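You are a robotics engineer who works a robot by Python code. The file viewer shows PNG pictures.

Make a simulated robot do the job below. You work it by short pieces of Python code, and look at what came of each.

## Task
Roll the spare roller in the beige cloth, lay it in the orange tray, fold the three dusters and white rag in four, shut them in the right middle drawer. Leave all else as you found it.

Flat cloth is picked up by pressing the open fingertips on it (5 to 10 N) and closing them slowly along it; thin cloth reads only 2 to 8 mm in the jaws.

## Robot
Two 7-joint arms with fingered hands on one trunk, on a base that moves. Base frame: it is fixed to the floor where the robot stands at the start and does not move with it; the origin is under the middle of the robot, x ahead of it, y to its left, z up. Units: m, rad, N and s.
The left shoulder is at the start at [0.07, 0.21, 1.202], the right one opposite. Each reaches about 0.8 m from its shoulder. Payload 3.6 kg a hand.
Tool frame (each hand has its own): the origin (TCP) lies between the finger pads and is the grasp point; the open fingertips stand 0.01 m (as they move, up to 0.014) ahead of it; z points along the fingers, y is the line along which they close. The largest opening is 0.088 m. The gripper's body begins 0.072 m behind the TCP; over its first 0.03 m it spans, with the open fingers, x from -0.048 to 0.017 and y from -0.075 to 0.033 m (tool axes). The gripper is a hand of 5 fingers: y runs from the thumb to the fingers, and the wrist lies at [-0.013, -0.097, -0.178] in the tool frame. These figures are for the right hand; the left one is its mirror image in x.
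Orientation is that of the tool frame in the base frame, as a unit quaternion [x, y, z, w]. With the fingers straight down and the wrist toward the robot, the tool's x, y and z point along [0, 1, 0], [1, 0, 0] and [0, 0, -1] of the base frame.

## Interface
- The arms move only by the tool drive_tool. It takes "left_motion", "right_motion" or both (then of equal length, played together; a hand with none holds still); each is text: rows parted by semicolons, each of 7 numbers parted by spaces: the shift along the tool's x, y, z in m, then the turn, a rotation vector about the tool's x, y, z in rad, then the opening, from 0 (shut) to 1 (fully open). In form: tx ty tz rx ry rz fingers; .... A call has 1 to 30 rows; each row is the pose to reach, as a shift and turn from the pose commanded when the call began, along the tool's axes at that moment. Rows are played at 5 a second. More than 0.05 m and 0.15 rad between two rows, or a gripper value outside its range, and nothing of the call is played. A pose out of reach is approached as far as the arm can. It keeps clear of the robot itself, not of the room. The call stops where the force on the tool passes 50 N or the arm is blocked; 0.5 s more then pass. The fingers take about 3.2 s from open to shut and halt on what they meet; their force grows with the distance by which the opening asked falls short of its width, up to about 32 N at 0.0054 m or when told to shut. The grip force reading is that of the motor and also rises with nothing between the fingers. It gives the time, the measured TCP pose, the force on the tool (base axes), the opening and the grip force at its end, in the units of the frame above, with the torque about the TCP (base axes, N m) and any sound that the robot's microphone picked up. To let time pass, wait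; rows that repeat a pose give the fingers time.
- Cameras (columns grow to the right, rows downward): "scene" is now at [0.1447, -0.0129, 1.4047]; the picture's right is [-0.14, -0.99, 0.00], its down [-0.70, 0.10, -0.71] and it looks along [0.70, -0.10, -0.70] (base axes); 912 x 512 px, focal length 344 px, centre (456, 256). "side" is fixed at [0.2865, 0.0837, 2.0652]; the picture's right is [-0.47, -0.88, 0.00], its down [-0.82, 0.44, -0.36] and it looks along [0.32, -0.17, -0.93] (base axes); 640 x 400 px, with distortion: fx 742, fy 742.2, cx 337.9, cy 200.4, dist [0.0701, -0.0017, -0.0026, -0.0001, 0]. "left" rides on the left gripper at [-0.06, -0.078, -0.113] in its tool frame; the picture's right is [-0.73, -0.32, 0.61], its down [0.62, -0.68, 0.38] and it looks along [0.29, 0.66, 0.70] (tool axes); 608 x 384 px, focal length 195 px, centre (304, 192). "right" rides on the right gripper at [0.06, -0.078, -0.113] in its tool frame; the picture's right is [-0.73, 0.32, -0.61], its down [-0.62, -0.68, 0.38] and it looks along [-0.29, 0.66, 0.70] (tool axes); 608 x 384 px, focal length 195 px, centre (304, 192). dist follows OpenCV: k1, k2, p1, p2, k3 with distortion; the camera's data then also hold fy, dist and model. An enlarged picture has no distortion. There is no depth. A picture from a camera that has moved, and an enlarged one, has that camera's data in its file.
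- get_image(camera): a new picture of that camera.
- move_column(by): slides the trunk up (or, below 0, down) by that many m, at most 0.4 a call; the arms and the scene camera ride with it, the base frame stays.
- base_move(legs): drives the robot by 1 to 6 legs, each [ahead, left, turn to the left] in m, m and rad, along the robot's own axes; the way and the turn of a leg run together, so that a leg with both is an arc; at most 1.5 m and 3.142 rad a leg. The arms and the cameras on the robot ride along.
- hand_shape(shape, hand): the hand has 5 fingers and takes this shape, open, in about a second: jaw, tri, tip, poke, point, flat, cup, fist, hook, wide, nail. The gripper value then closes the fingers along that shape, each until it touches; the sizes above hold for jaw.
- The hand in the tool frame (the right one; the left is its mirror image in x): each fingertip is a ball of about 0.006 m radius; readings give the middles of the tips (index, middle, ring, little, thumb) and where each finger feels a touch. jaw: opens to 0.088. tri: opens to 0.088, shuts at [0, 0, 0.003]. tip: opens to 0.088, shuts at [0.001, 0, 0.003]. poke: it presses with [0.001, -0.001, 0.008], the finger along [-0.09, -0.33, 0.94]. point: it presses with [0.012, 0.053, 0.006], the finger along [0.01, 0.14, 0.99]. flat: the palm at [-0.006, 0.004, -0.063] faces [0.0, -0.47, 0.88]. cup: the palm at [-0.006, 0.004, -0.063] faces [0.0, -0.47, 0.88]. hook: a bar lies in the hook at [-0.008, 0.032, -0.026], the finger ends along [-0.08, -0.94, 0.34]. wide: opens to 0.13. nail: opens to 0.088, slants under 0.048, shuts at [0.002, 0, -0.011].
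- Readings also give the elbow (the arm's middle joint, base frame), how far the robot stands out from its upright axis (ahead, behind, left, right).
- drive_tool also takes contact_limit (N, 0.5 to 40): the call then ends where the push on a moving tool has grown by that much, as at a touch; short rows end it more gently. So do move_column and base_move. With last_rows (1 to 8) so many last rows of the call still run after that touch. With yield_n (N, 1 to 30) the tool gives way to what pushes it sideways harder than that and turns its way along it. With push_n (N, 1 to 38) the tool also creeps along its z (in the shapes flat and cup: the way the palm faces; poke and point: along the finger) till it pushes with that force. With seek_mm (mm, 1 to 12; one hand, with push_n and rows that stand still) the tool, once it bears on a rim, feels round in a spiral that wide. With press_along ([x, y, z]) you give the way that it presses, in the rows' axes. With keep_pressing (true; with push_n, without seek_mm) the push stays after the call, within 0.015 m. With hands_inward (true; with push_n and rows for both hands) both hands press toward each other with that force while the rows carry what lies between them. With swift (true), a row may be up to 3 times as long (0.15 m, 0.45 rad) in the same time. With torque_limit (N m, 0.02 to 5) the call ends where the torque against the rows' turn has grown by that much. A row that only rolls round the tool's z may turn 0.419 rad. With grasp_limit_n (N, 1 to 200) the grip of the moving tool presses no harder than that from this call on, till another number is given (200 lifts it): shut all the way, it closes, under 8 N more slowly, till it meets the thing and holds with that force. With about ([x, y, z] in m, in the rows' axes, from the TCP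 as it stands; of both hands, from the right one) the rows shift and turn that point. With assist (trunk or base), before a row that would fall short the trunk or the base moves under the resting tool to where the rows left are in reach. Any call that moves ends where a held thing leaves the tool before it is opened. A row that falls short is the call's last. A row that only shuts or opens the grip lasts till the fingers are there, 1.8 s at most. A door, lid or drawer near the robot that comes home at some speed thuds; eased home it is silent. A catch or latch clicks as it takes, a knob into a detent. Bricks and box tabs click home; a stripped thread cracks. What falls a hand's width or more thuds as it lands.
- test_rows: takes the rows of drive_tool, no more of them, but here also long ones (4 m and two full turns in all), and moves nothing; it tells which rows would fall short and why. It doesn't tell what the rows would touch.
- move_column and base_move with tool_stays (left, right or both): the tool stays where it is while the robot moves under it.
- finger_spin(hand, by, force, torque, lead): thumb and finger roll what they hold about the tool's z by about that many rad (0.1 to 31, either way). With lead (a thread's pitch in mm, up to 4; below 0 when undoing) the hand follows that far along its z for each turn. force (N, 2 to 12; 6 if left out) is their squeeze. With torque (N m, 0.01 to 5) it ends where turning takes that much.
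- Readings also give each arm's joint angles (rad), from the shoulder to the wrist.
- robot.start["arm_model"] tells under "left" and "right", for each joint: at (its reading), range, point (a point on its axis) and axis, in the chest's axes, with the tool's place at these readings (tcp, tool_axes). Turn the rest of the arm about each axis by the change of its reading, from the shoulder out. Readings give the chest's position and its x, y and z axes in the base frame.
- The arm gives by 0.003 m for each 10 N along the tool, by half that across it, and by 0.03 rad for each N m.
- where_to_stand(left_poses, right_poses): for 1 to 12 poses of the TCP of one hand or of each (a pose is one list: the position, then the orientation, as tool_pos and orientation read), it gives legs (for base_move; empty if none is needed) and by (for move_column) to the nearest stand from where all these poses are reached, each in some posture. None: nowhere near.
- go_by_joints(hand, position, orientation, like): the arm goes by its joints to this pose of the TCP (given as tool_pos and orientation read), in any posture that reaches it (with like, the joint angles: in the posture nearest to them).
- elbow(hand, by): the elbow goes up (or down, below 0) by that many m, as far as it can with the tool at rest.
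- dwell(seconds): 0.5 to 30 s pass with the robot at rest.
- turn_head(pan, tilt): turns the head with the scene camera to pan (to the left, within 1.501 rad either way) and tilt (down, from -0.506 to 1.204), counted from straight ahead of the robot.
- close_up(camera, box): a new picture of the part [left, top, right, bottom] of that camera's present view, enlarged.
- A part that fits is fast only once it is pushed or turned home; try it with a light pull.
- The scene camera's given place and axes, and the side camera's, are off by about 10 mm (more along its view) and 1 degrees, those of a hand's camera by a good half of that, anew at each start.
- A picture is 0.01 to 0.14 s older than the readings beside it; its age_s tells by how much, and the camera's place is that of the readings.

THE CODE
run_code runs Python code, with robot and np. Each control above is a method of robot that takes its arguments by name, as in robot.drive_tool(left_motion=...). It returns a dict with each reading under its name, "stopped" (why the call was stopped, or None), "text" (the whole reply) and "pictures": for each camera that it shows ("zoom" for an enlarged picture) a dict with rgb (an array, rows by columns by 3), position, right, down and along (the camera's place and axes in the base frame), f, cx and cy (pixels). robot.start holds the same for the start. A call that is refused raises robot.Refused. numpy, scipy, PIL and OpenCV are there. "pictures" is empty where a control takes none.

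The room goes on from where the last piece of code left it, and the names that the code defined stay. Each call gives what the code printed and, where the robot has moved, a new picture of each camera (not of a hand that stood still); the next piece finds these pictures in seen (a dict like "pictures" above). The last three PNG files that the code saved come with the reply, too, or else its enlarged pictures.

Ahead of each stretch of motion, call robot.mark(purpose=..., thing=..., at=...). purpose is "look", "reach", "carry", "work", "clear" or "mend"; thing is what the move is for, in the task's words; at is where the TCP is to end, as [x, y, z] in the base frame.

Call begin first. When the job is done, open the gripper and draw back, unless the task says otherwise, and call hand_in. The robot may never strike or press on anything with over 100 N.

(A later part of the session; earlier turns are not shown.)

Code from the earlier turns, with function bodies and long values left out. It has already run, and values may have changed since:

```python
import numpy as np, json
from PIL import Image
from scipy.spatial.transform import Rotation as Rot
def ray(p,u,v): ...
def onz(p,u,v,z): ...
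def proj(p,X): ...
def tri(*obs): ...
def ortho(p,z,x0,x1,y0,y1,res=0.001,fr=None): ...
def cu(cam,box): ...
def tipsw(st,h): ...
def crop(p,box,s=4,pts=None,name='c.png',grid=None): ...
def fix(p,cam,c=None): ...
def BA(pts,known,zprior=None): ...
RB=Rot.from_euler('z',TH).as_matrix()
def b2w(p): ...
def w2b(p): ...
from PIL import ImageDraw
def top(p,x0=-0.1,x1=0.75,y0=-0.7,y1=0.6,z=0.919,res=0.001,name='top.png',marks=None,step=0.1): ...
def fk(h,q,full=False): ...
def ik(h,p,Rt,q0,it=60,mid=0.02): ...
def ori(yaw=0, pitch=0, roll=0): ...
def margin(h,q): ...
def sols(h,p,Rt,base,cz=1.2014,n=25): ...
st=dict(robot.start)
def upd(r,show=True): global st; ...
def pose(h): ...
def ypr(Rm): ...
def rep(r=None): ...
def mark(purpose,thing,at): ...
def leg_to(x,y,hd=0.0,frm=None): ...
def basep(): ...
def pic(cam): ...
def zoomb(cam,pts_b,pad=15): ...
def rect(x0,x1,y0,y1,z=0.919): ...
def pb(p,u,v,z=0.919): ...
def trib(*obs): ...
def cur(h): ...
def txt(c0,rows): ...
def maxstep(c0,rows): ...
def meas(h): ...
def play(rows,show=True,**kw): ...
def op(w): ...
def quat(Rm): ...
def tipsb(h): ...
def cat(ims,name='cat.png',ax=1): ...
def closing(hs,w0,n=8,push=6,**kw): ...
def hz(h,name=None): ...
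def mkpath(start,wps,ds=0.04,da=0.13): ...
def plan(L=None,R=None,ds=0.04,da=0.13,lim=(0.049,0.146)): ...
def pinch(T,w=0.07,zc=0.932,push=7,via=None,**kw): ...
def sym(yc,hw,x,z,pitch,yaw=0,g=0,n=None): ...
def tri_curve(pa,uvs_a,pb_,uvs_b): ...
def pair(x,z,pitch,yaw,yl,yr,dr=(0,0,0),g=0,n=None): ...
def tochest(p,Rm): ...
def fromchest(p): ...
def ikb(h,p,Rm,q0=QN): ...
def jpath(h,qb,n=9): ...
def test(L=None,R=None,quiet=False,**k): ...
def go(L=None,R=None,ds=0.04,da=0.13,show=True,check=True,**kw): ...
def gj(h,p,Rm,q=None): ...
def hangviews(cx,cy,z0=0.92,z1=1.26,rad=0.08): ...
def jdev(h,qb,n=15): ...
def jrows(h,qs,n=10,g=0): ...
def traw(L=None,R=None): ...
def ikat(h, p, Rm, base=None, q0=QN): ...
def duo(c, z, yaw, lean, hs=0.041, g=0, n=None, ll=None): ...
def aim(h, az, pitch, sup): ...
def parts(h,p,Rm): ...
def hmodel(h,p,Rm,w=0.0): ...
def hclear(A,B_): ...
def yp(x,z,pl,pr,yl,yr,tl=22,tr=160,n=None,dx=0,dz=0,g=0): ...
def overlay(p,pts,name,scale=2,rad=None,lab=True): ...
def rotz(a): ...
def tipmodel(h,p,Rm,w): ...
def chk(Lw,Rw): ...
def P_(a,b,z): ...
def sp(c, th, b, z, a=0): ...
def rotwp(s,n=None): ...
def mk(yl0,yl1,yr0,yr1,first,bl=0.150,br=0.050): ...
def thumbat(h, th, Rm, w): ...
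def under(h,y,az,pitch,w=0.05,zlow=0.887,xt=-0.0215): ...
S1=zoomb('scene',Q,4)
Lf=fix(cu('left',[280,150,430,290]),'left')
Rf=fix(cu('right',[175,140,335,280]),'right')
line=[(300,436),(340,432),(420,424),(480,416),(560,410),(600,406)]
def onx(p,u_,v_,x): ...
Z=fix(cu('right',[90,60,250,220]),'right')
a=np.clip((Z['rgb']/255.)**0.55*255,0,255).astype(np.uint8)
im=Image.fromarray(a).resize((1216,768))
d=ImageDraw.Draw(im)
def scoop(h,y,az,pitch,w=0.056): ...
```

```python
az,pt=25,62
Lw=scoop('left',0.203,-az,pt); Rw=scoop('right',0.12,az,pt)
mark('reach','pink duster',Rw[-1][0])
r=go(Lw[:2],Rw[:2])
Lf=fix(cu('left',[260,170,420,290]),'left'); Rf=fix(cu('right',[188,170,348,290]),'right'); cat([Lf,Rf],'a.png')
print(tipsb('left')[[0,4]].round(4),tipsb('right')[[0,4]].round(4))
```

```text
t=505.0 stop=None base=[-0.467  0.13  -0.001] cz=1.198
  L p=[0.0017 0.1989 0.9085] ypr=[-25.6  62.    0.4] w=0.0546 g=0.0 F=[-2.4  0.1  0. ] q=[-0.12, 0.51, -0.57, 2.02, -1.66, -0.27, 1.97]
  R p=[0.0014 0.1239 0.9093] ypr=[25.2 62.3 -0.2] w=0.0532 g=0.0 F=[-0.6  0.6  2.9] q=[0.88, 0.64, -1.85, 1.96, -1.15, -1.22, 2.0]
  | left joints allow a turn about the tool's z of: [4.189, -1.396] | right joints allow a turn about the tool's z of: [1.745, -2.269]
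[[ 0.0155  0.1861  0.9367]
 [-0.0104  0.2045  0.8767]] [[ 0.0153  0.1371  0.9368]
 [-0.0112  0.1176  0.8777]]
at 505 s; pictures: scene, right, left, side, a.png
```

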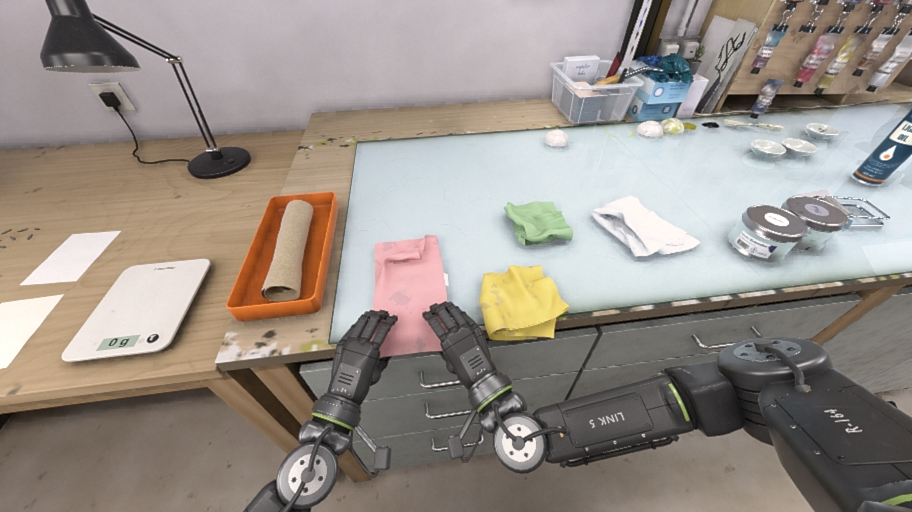

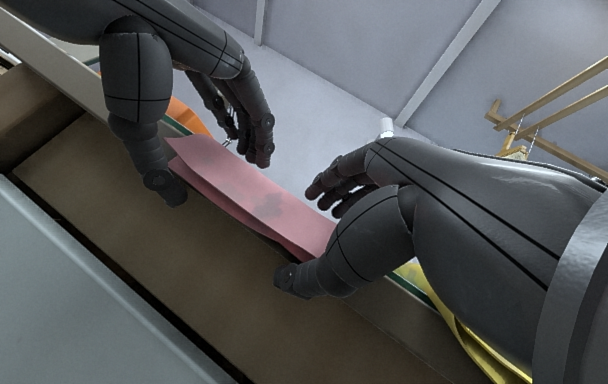

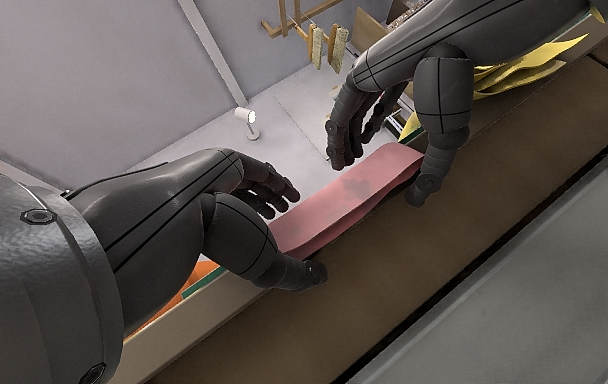

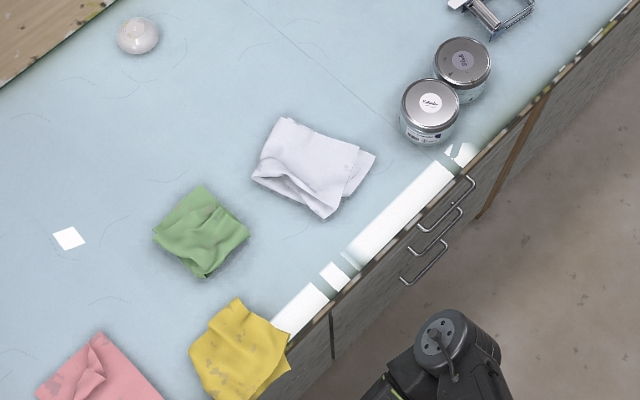

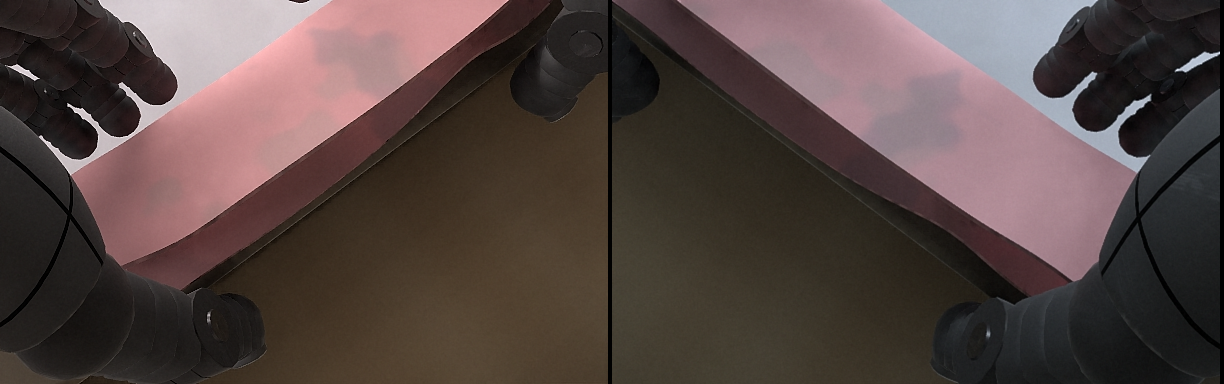

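```python
def addpt(h,y,az):
    Rm=ori(az,pt); yt=y-0.005*np.sin(np.radians(az)); return [(thumbat(h,(-0.015,yt,0.880),Rm,0.056),Rm,op(0.056),1)]
r=go(addpt('left',0.203,-az)+Lw[2:],addpt('right',0.12,az)+Rw[2:])
Lf=fix(cu('left',[260,130,440,300]),'left'); Rf=fix(cu('right',[160,130,348,300]),'right'); cat([Lf,Rf],'a.png')
S1=zoomb('scene',rect(-0.06,0.08,0.08,0.25,0.92),4); Image.fromarray(S1['rgb']).save('b.png')
print(tipsb('left')[[0,4]].round(4),tipsb('right')[[0,4]].round(4))
```

```text
t=507.0 stop=None base=[-0.467  0.13  -0.001] cz=1.198
  L p=[-0.0096  0.199   0.9573] ypr=[-24.8  61.9   0. ] w=0.0546 g=0.1 F=[-2.   0.1 -0.2] q=[-0.11, 0.58, -0.59, 2.2, -1.14, -0.36, 1.49]
  R p=[-0.0091  0.124   0.9572] ypr=[24.7 61.8  0.3] w=0.0532 g=0.1 F=[-0.8  1.   2.2] q=[0.86, 0.7, -1.74, 2.14, -1.06, -1.18, 1.84]
  | left joints allow a turn about the tool's z of: [2.094, -1.396] | right joints allow a turn about the tool's z of: [1.571, -2.269]
[[ 0.0044  0.1864  0.9855]
 [-0.0228  0.2048  0.9249]] [[ 0.005   0.1371  0.9846]
 [-0.022   0.1176  0.9257]]
at 507 s; pictures: scene, right, left, side, a.png, b.png
```

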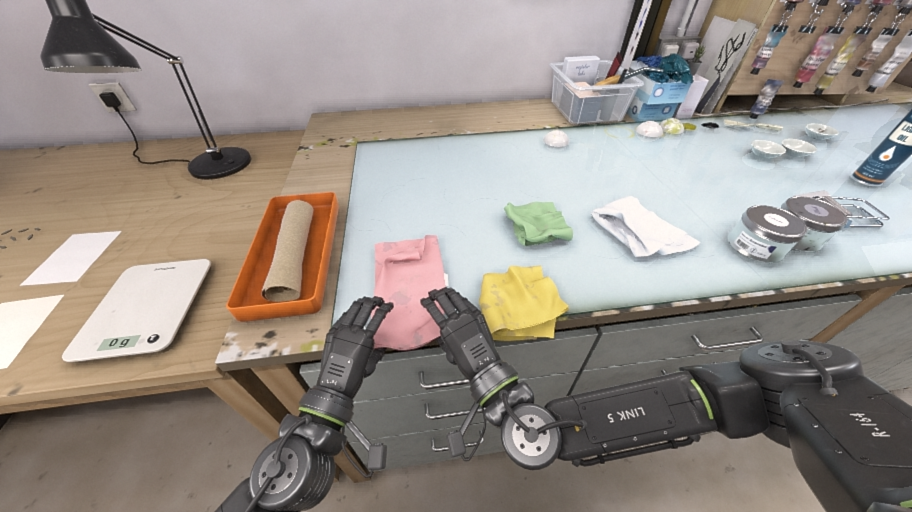

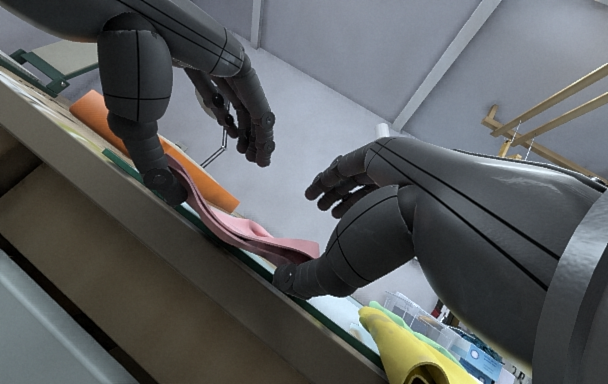

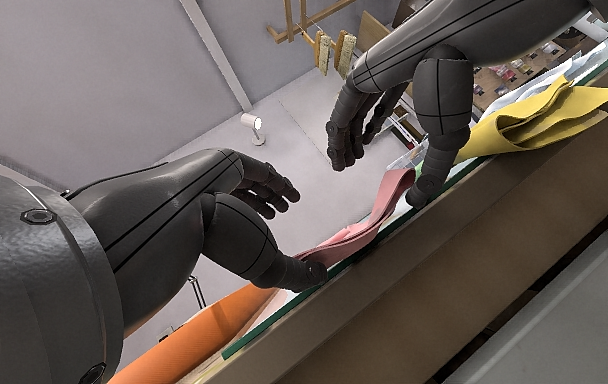

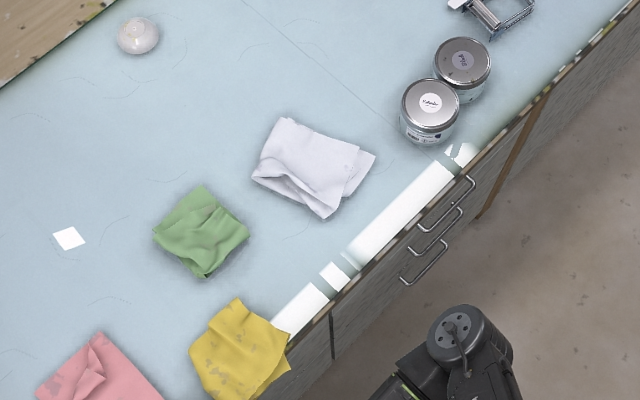

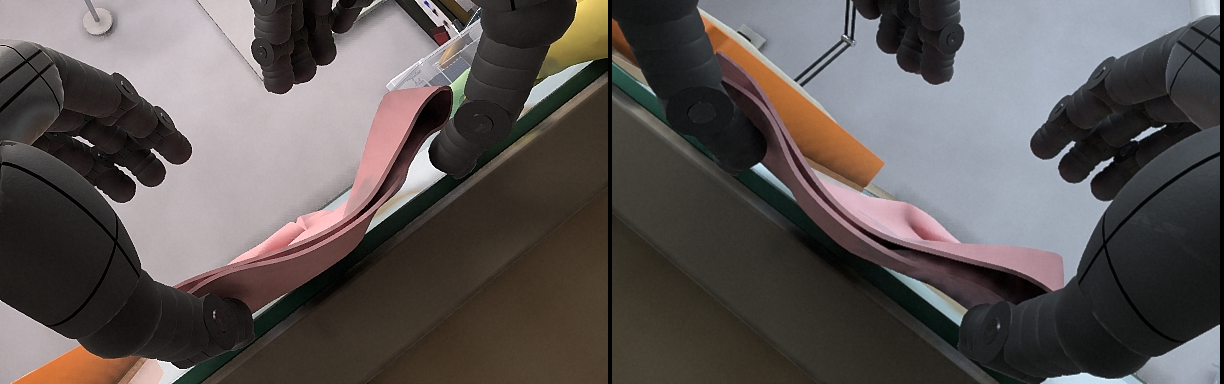

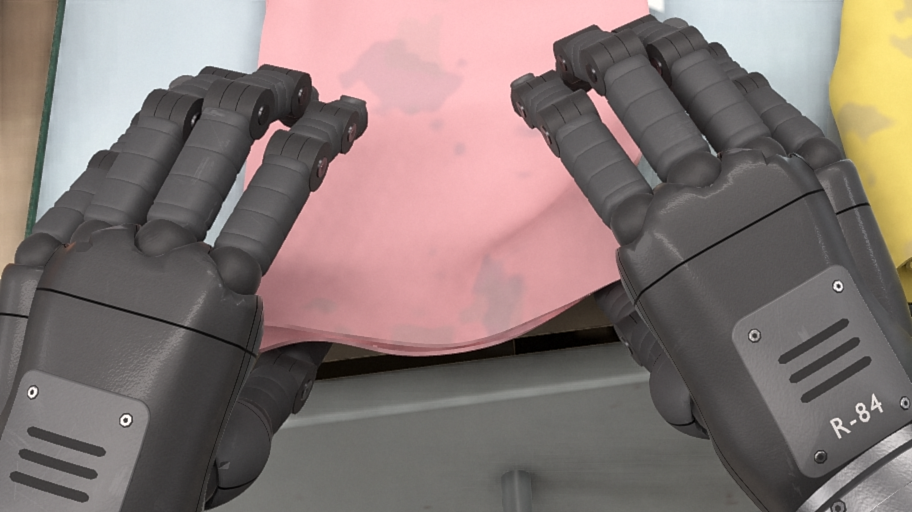

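```python
def closeon(h,th,R_a,R_b,w0,n=10,dth=(0.002,0,0.006)):
    S_=Slerp([0,1],Rot.from_matrix([R_a,R_b])); out=[]
    for i in range(1,n+1):
        s=i/n; w=w0*(1-s); Rm=S_(s).as_matrix(); out.append((thumbat(h,np.array(th)+s*np.array(dth),Rm,max(w,0.0)),Rm,op(max(w-0.003,0))))
    return out
from scipy.spatial.transform import Slerp
rows={'left':closeon('left',(-0.0225,0.2045,0.926),ori(-25,62),ori(-24,54),0.054),'right':closeon('right',(-0.0222,0.118,0.926),ori(25,62),ori(24,54),0.054)}
for h in rows: rows[h]+= [rows[h][-1]]*2
mark('work','pink duster',rows['right'][-1][0])
r=play(rows)
cat([hz('left'),hz('right')],'a.png')
S1=zoomb('scene',rect(-0.06,0.08,0.08,0.25,0.92),4); Image.fromarray(S1['rgb']).save('b.png')
```

```text
t=509.9 stop=None base=[-0.467  0.13  -0.001] cz=1.198
  L p=[-0.0186  0.2033  0.9382] ypr=[-24.   54.3  -0.4] w=0.0000 g=14.2 F=[-1.6  0.1  0.2] q=[-0.04, 0.69, -0.7, 2.25, -0.88, -0.51, 1.33]
  R p=[-0.0183  0.119   0.9381] ypr=[24.2 54.  -0.1] w=0.0000 g=14.5 F=[-0.7  1.2  2.7] q=[0.88, 0.71, -1.75, 2.19, -0.9, -1.19, 1.76]
  | left_mean force: [-1.2, -0.27, 0.18] | right_mean force: [-0.99, 0.75, 2.74] | left joints allow a turn about the tool's z of: [1.92, -1.396] | right joints allow a turn about the tool's z of: [1.396, -2.094]
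at 511 s; pictures: scene, right, left, side, a.png, b.png
```

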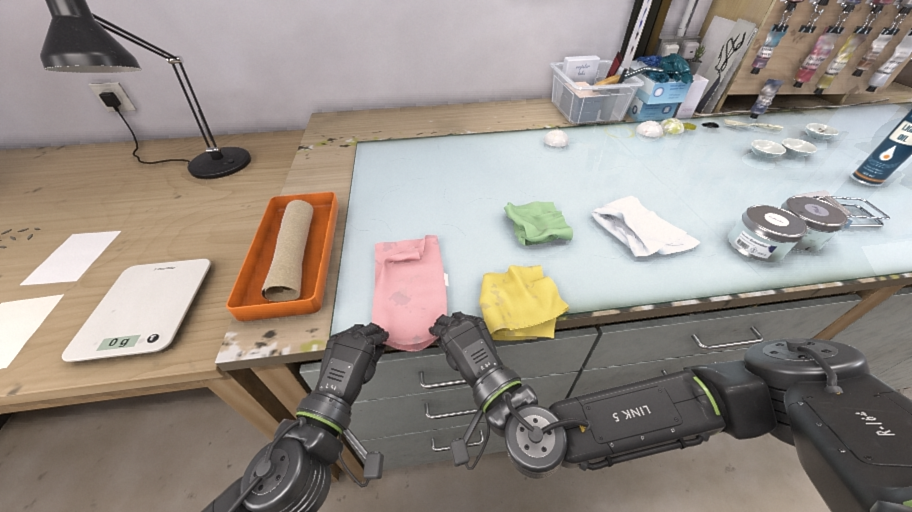

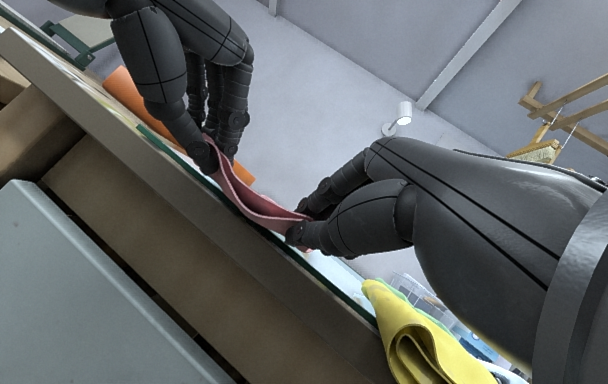

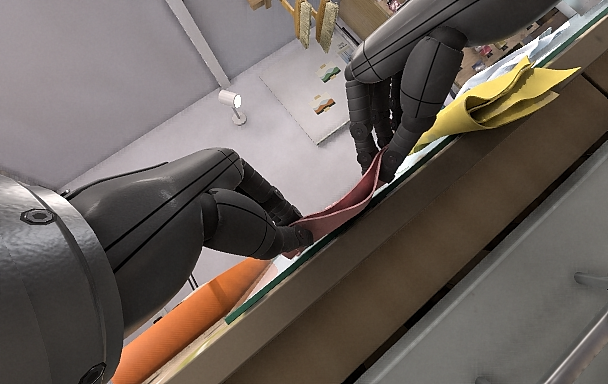

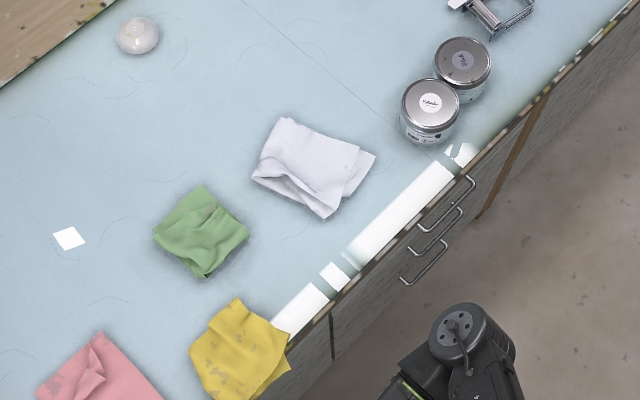

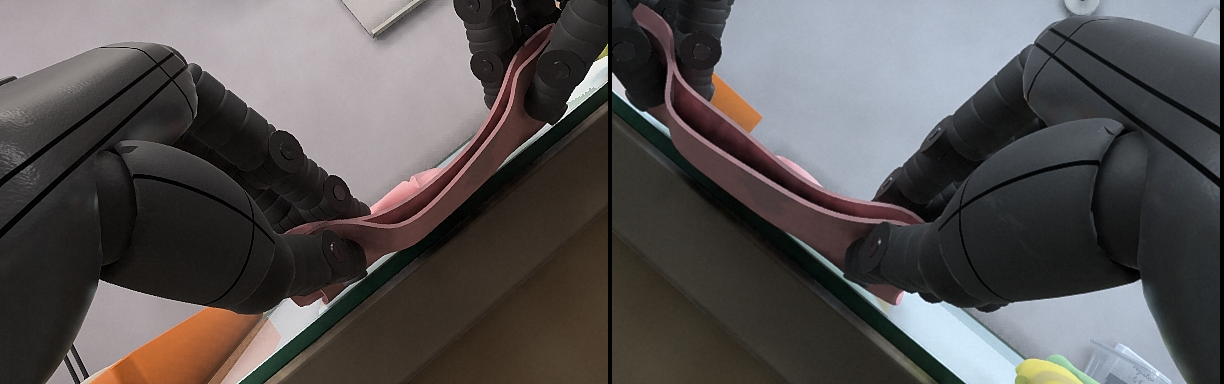

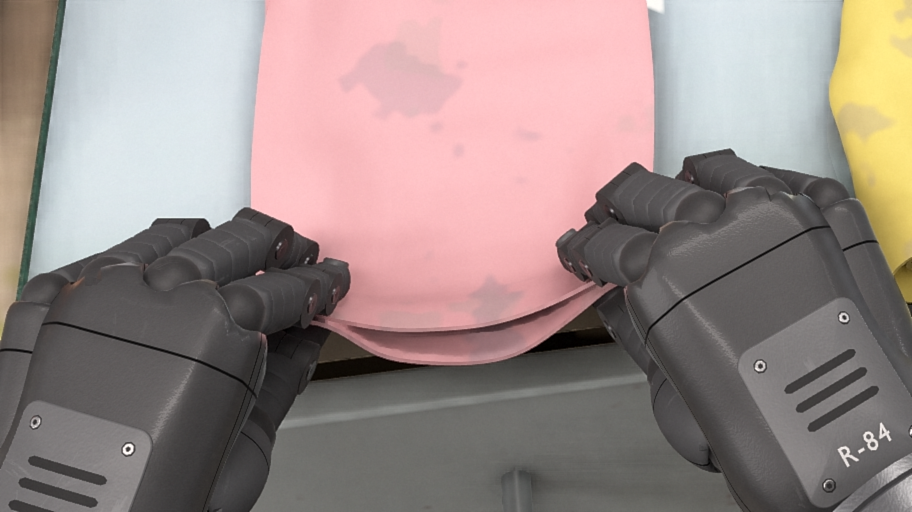

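```python
yl,yr=0.205,0.117
ws=[pair(-0.005,1.0,46,24,yl,yr),pair(0.015,1.10,35,24,yl,yr),pair(0.005,1.188,26,24,yl,yr)]
Lw=[w[0] for w in ws]; Rw=[w[1] for w in ws]; print(chk(Lw,Rw))
mark('work','pink duster',Rw[-1][0])
r=go(Lw,Rw)
Q=rect(-0.05,0.08,0.07,0.25,0.92)+[(0.0,0.25,1.2),(0.0,0.07,1.2)]
S1=zoomb('scene',Q,4); Image.fromarray(S1['rgb']).save('a.png')
```

```text
(8, np.float64(0.086), np.float64(0.088), np.float64(0.036), 7)
t=513.2 stop=None base=[-0.465  0.13  -0.001] cz=1.197
  L p=[0.0066 0.2053 1.1877] ypr=[-23.9  25.8   0.2] w=0.0000 g=14.3 F=[-0.4  0.  -0.7] q=[1.46, 0.82, -1.0, 2.35, 0.9, -1.41, 1.02]
  R p=[0.0054 0.1179 1.1885] ypr=[23.7 26.1 -0.1] w=0.0000 g=12.9 F=[-1.   0.7  1.3] q=[1.86, 0.68, -1.45, 2.28, 0.88, -1.3, 1.34]
  | left joints allow a turn about the tool's z of: [2.618, -2.618] | right joints allow a turn about the tool's z of: [2.618, -2.618]
at 513 s; pictures: scene, right, left, side, a.png
```

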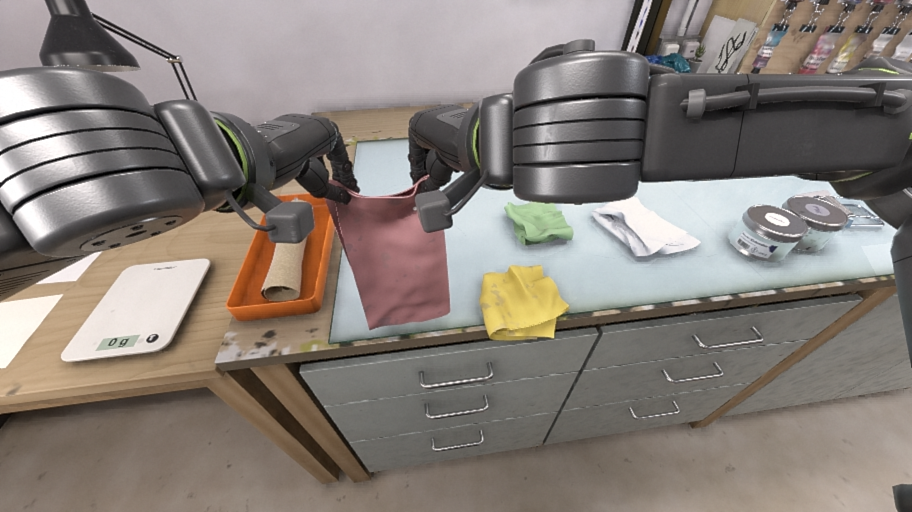

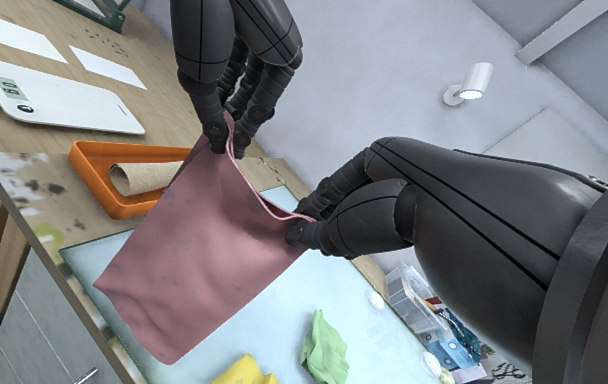

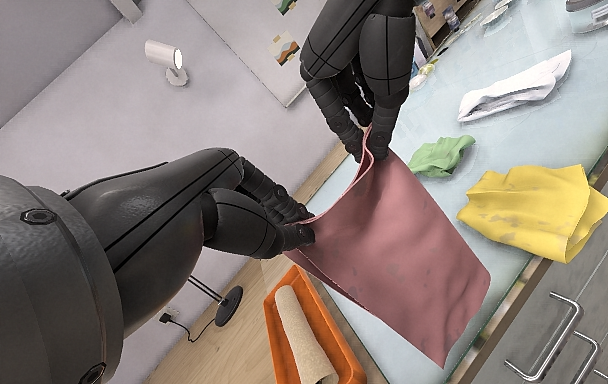

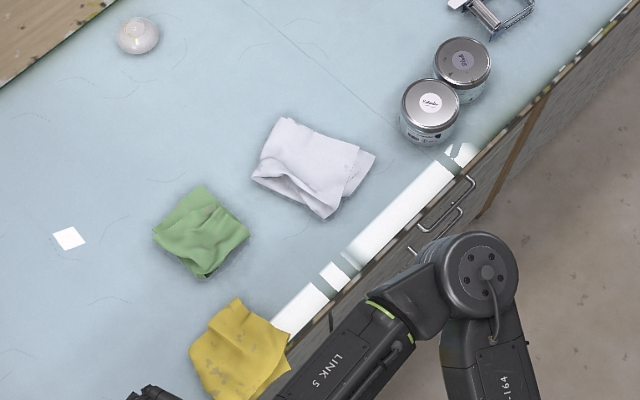

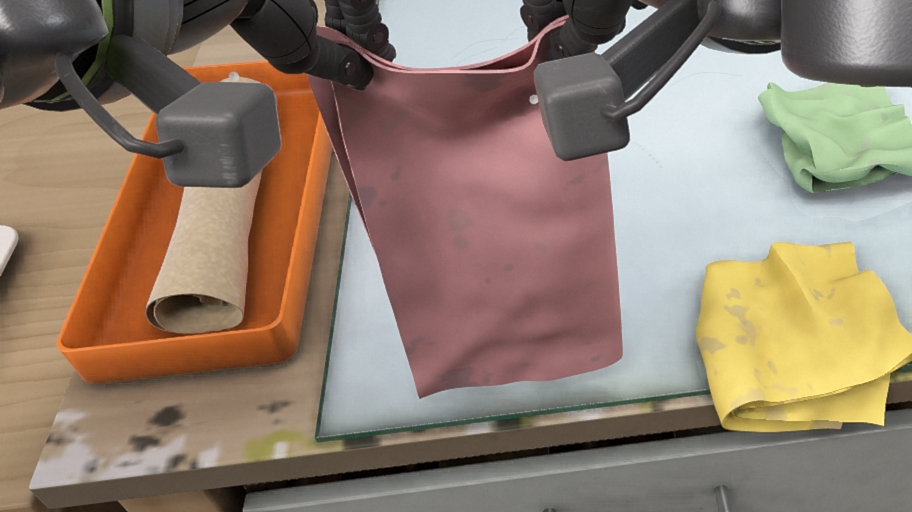

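```python
Lf=fix(cu('left',[280,220,520,384]),'left'); Rf=fix(cu('right',[50,150,300,384]),'right'); 
Image.fromarray(Lf['rgb']).resize((1216,768)).save('a.png'); Image.fromarray(Rf['rgb']).resize((1216,768)).save('b.png')
S2=zoomb('scene',rect(-0.02,0.08,0.08,0.25,0.92)+[(0.0,0.24,1.08)],2); Image.fromarray(S2['rgb']).save('c.png')
print(trib((S1,420,398),(pic('left'),445,368),(pic('right'),94,286)),trib((S1,623,357),(pic('left'),490,275),(pic('right'),170,364)))
```

```text
(array([-0.0092,  0.2187,  0.9593]), [0.0008, 0.0004, 0.0006]) (array([0.0092, 0.099 , 0.949 ]), [0.0023, 0.001, 0.0014])
at 515 s; pictures: a.png, b.png, c.png
```

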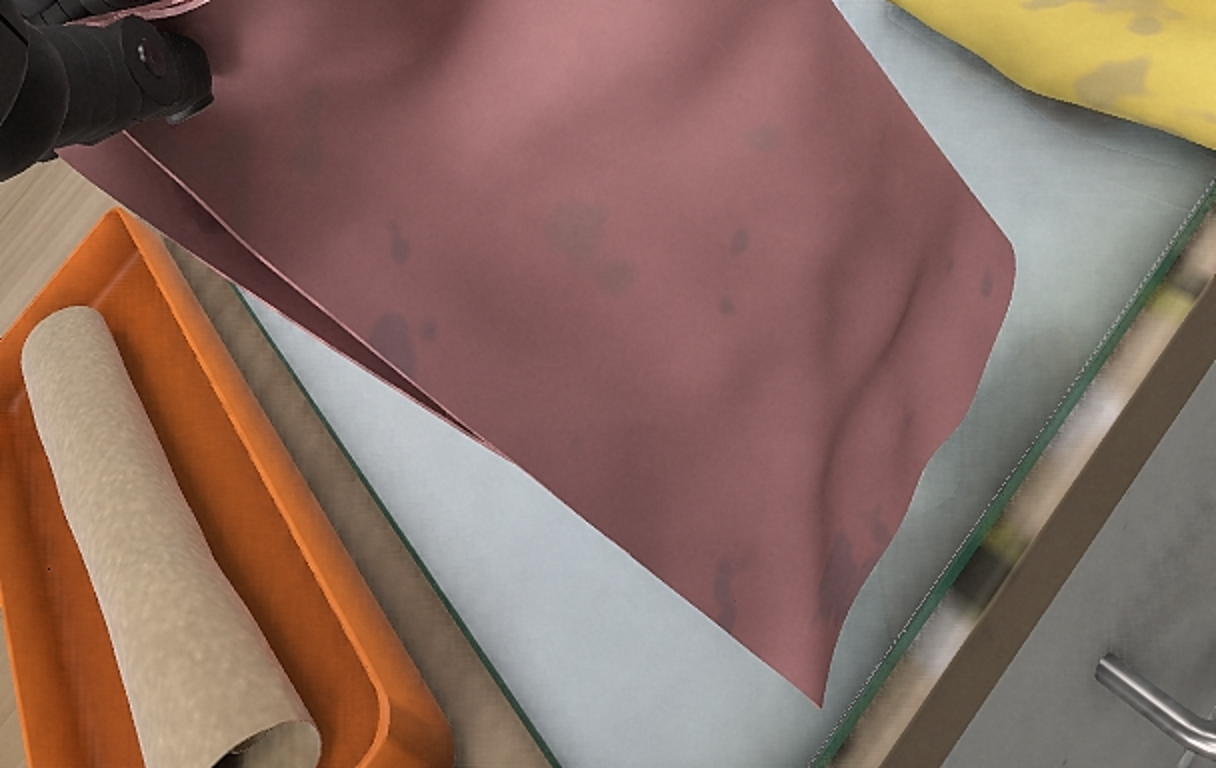

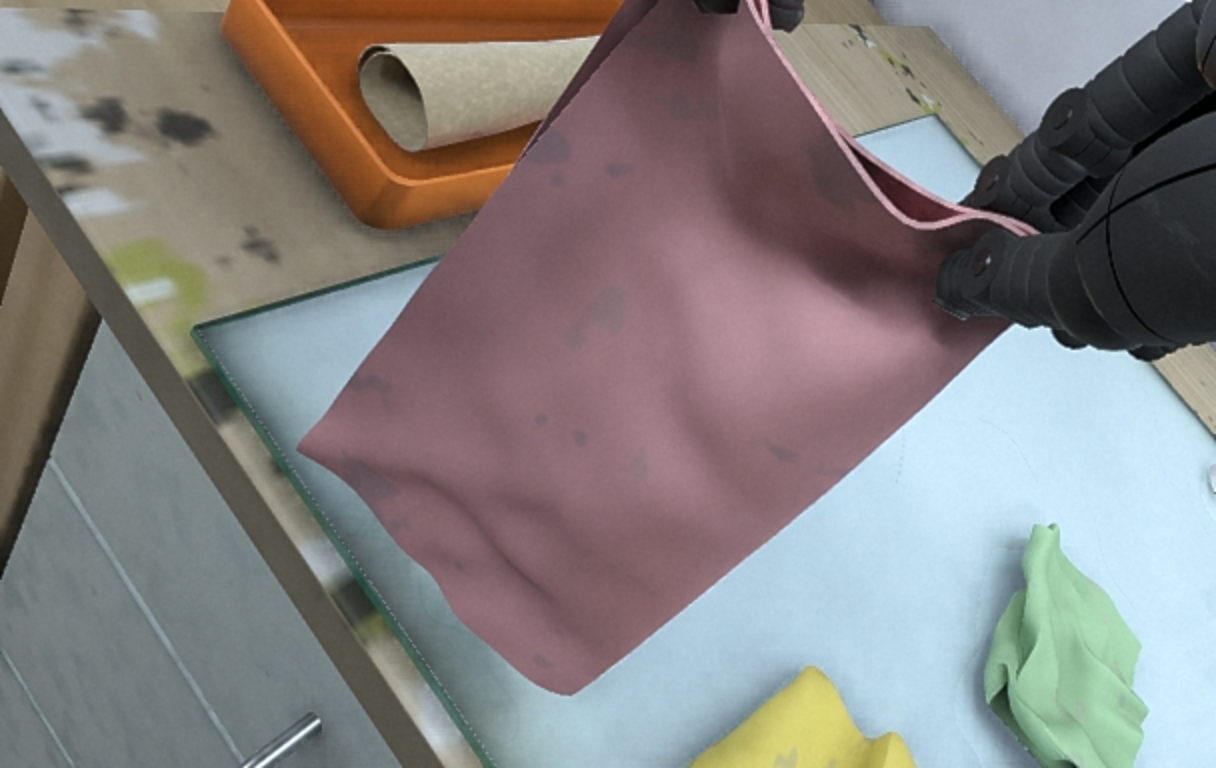

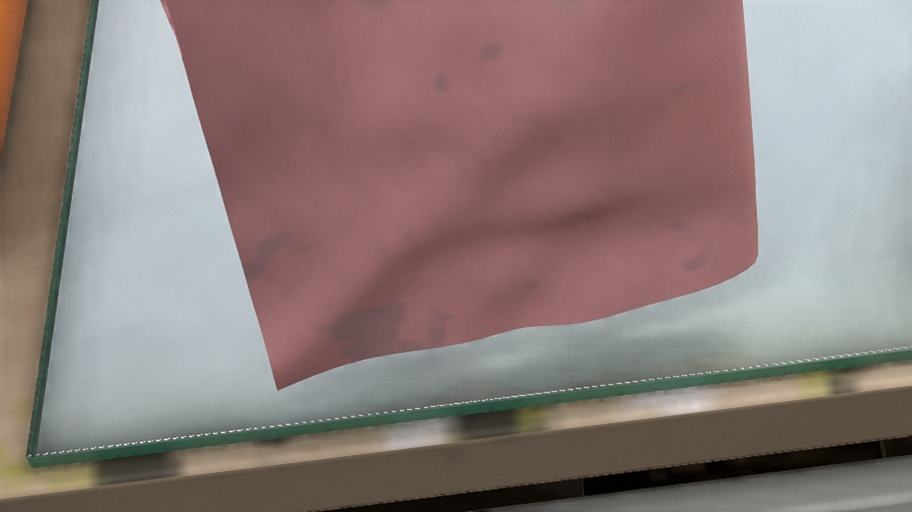

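```python
W=[(np.array([0.005,0.204,1.188]),ori(-66,26),0)]
mark('look','pink duster',W[-1][0])
r=go(L=W)
Lf=zoomb('left',rect(-0.03,0.12,0.09,0.24,0.93)+[(0,0.2,1.18)],6); Image.fromarray(Lf['rgb']).resize((1216,768)).save('a.png'); print(w2b(Lf['position']))
```

```text
t=516.6 stop=None base=[-0.466  0.13  -0.001] cz=1.196
  L p=[0.0047 0.203  1.1889] ypr=[-65.9  26.3  -0.3] w=0.0000 g=14.2 F=[-0.7 -4.   0. ] q=[1.35, 0.94, -0.92, 2.04, 1.74, -0.94, -0.07]
  R p=[0.0048 0.1189 1.1882] ypr=[23.7 26.1 -0.1] w=0.0000 g=13.7 F=[-1.5  4.7  1.1] q=[1.86, 0.68, -1.45, 2.28, 0.88, -1.3, 1.34]
  | left joints allow a turn about the tool's z of: [1.222, -3.142]
[-0.1008  0.2877  1.2536]
at 517 s; pictures: scene, left, side, a.png
```

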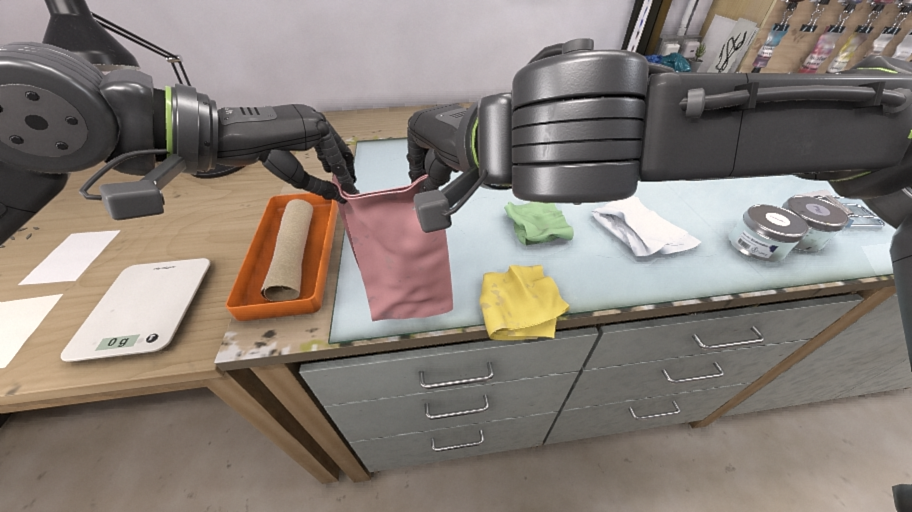

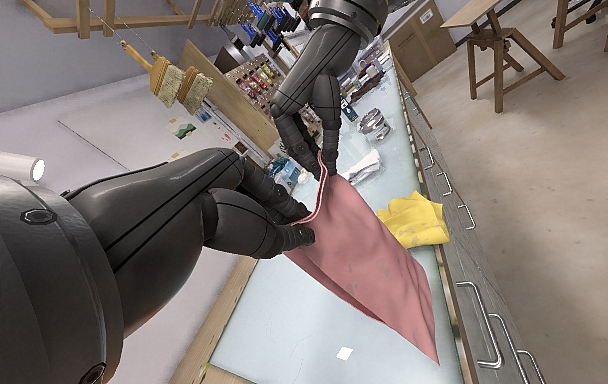

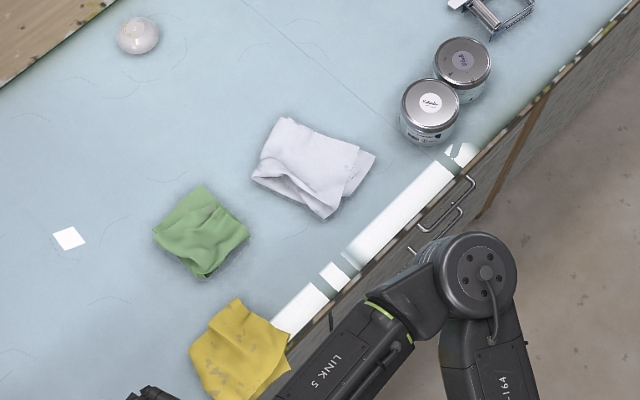

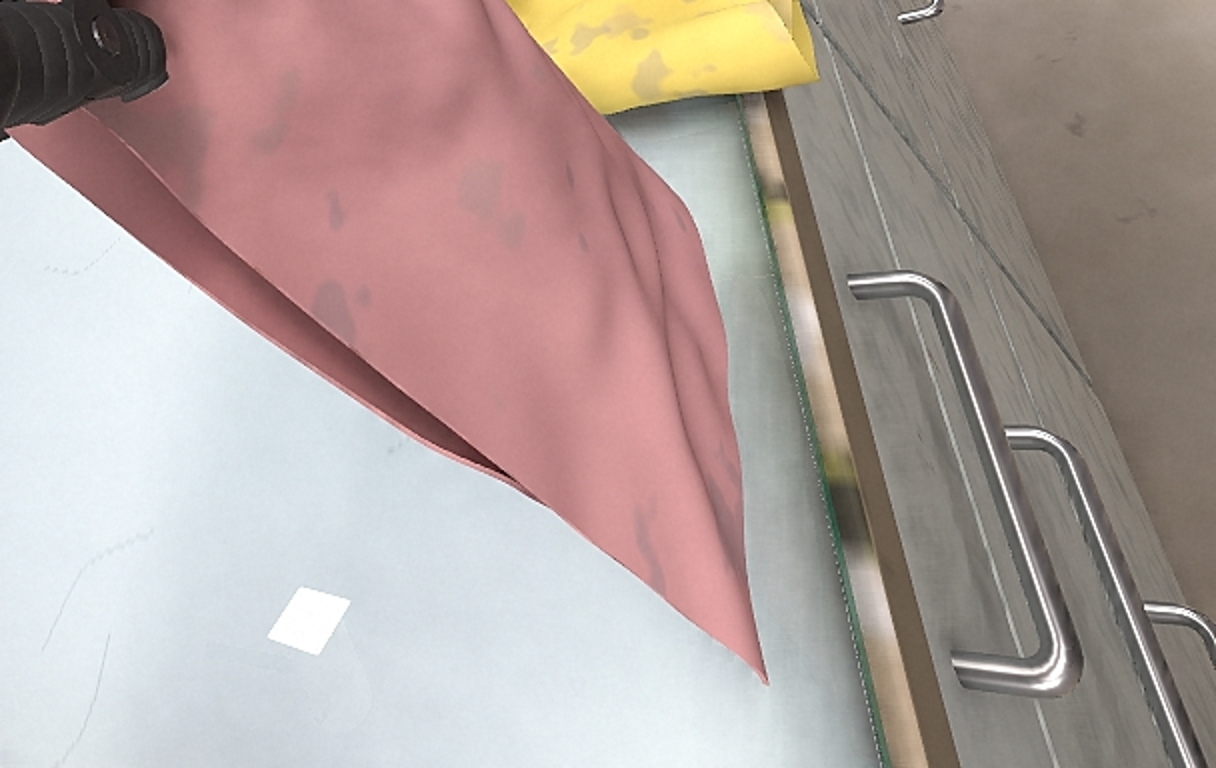

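```python
b=basep(); mark('work','pink duster',(-0.055,0.117,1.06))
r=robot.base_move(legs=[leg_to(b[0]-0.06,b[1]+0.02)]); upd(r,False)
yl,yr=0.215,0.130
ws=[pair(-0.058,1.13,28,24,yl,yr),pair(-0.05,1.055,30,24,yl,yr)]
Lw=[w[0] for w in ws]; Rw=[w[1] for w in ws]; print(chk(Lw,Rw))
r=go(Lw,Rw)
Q=rect(-0.08,0.05,0.08,0.26,0.82)+[(-0.05,0.25,1.06),(-0.05,0.07,1.06)]
S1=zoomb('scene',Q,4); Image.fromarray(S1['rgb']).save('a.png')
```

```text
(9, np.float64(0.084), np.float64(0.085), np.float64(0.035), 6)
t=521.6 stop=None base=[-0.526  0.15  -0.   ] cz=1.198
  L p=[-0.0515  0.2147  1.0552] ypr=[-23.9  30.   -0.1] w=0.0000 g=14.2 F=[-0.9  0.1 -0.7] q=[1.23, 0.9, -1.36, 2.43, 0.31, -1.17, 1.25]
  R p=[-0.0516  0.13    1.055 ] ypr=[24.2 30.   0.1] w=0.0000 g=13.8 F=[-0.6  0.5  1.7] q=[1.58, 0.73, -1.73, 2.38, 0.28, -1.22, 1.54]
  | left joints allow a turn about the tool's z of: [0.873, -0.175] | right joints allow a turn about the tool's z of: [0.175, -1.222]
at 522 s; pictures: scene, right, left, side, a.png
```

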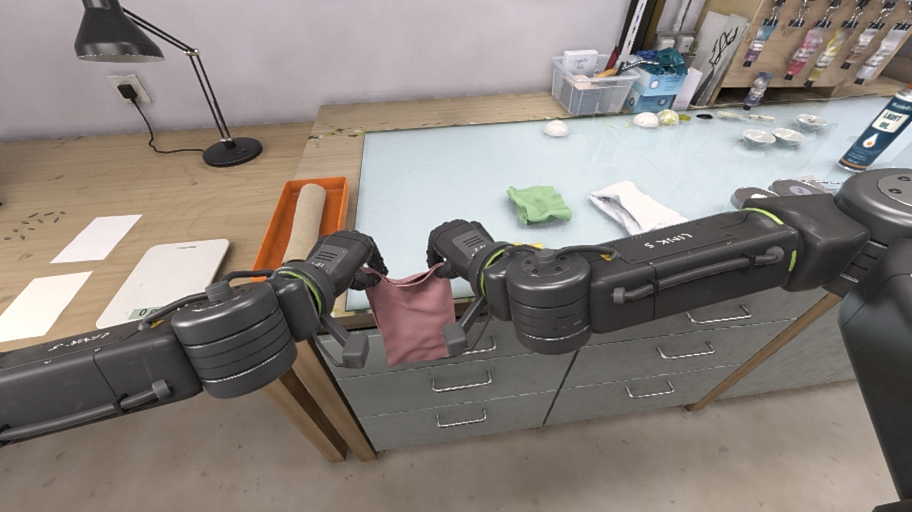

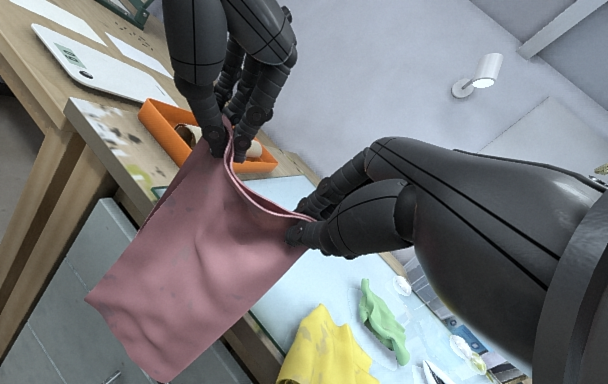

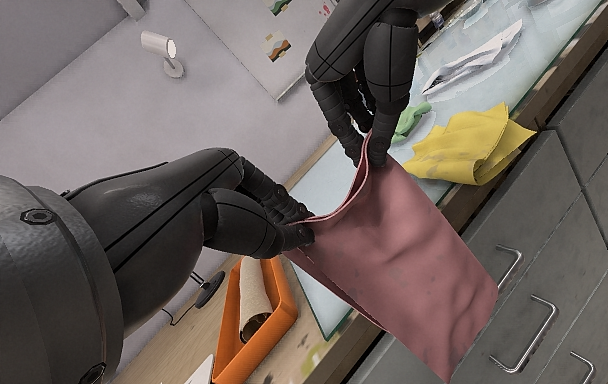

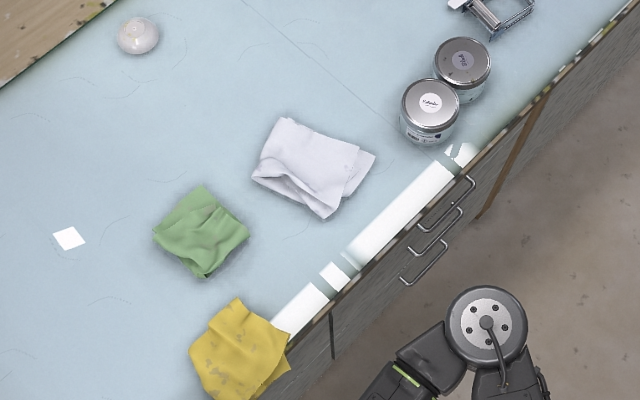

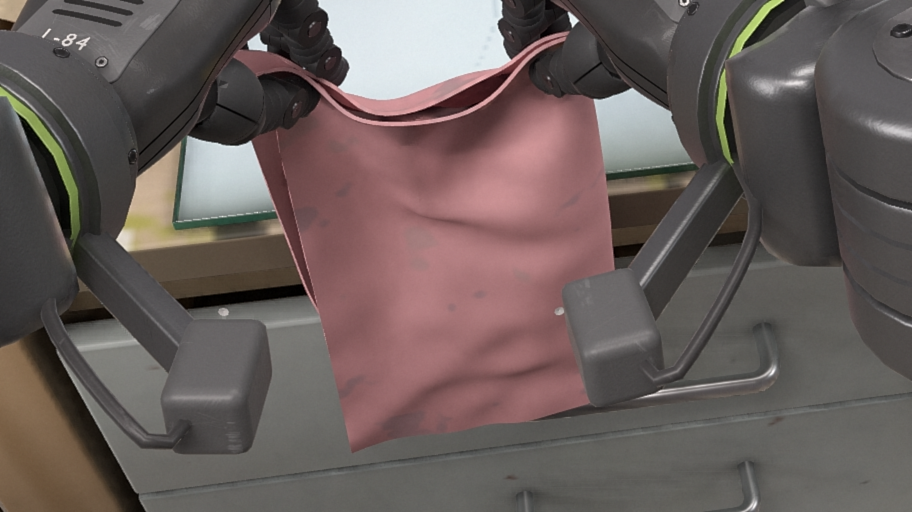

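```python
yl,yr=0.216,0.129
ws=[pair(0.02,1.03,28,24,yl,yr),pair(0.10,0.998,24,24,yl,yr),pair(0.165,0.985,24,22,yl,yr,n=3)]
Lw=[w[0] for w in ws]; Rw=[w[1] for w in ws]; print(chk(Lw,Rw))
mark('work','pink duster',Rw[-1][0])
r=go(Lw,Rw)
Q=rect(-0.06,0.18,0.08,0.26,0.9)+[(0.17,0.25,1.0),(0.17,0.07,1.0)]
S1=zoomb('scene',Q,4); Image.fromarray(S1['rgb']).save('a.png')
```

```text
(8, np.float64(0.086), np.float64(0.087), np.float64(0.023), 7)
t=524.2 stop=None base=[-0.525  0.15  -0.   ] cz=1.196
  L p=[0.1654 0.2166 0.9857] ypr=[-22.   24.2  -0.2] w=0.0000 g=14.0 F=[-0.5 -1.4 -0.8] q=[1.31, 0.55, -1.45, 1.44, 0.6, -0.66, 0.89]
  R p=[0.1657 0.1286 0.9858] ypr=[22.  24.2 -0. ] w=0.0000 g=13.8 F=[-1.5  1.3  1.3] q=[1.54, 0.42, -1.8, 1.38, 0.56, -0.6, 1.25]
  | left joints allow a turn about the tool's z of: [0.349, -2.094] | right joints allow a turn about the tool's z of: [1.92, -0.524]
at 524 s; pictures: scene, right, left, side, a.png
```

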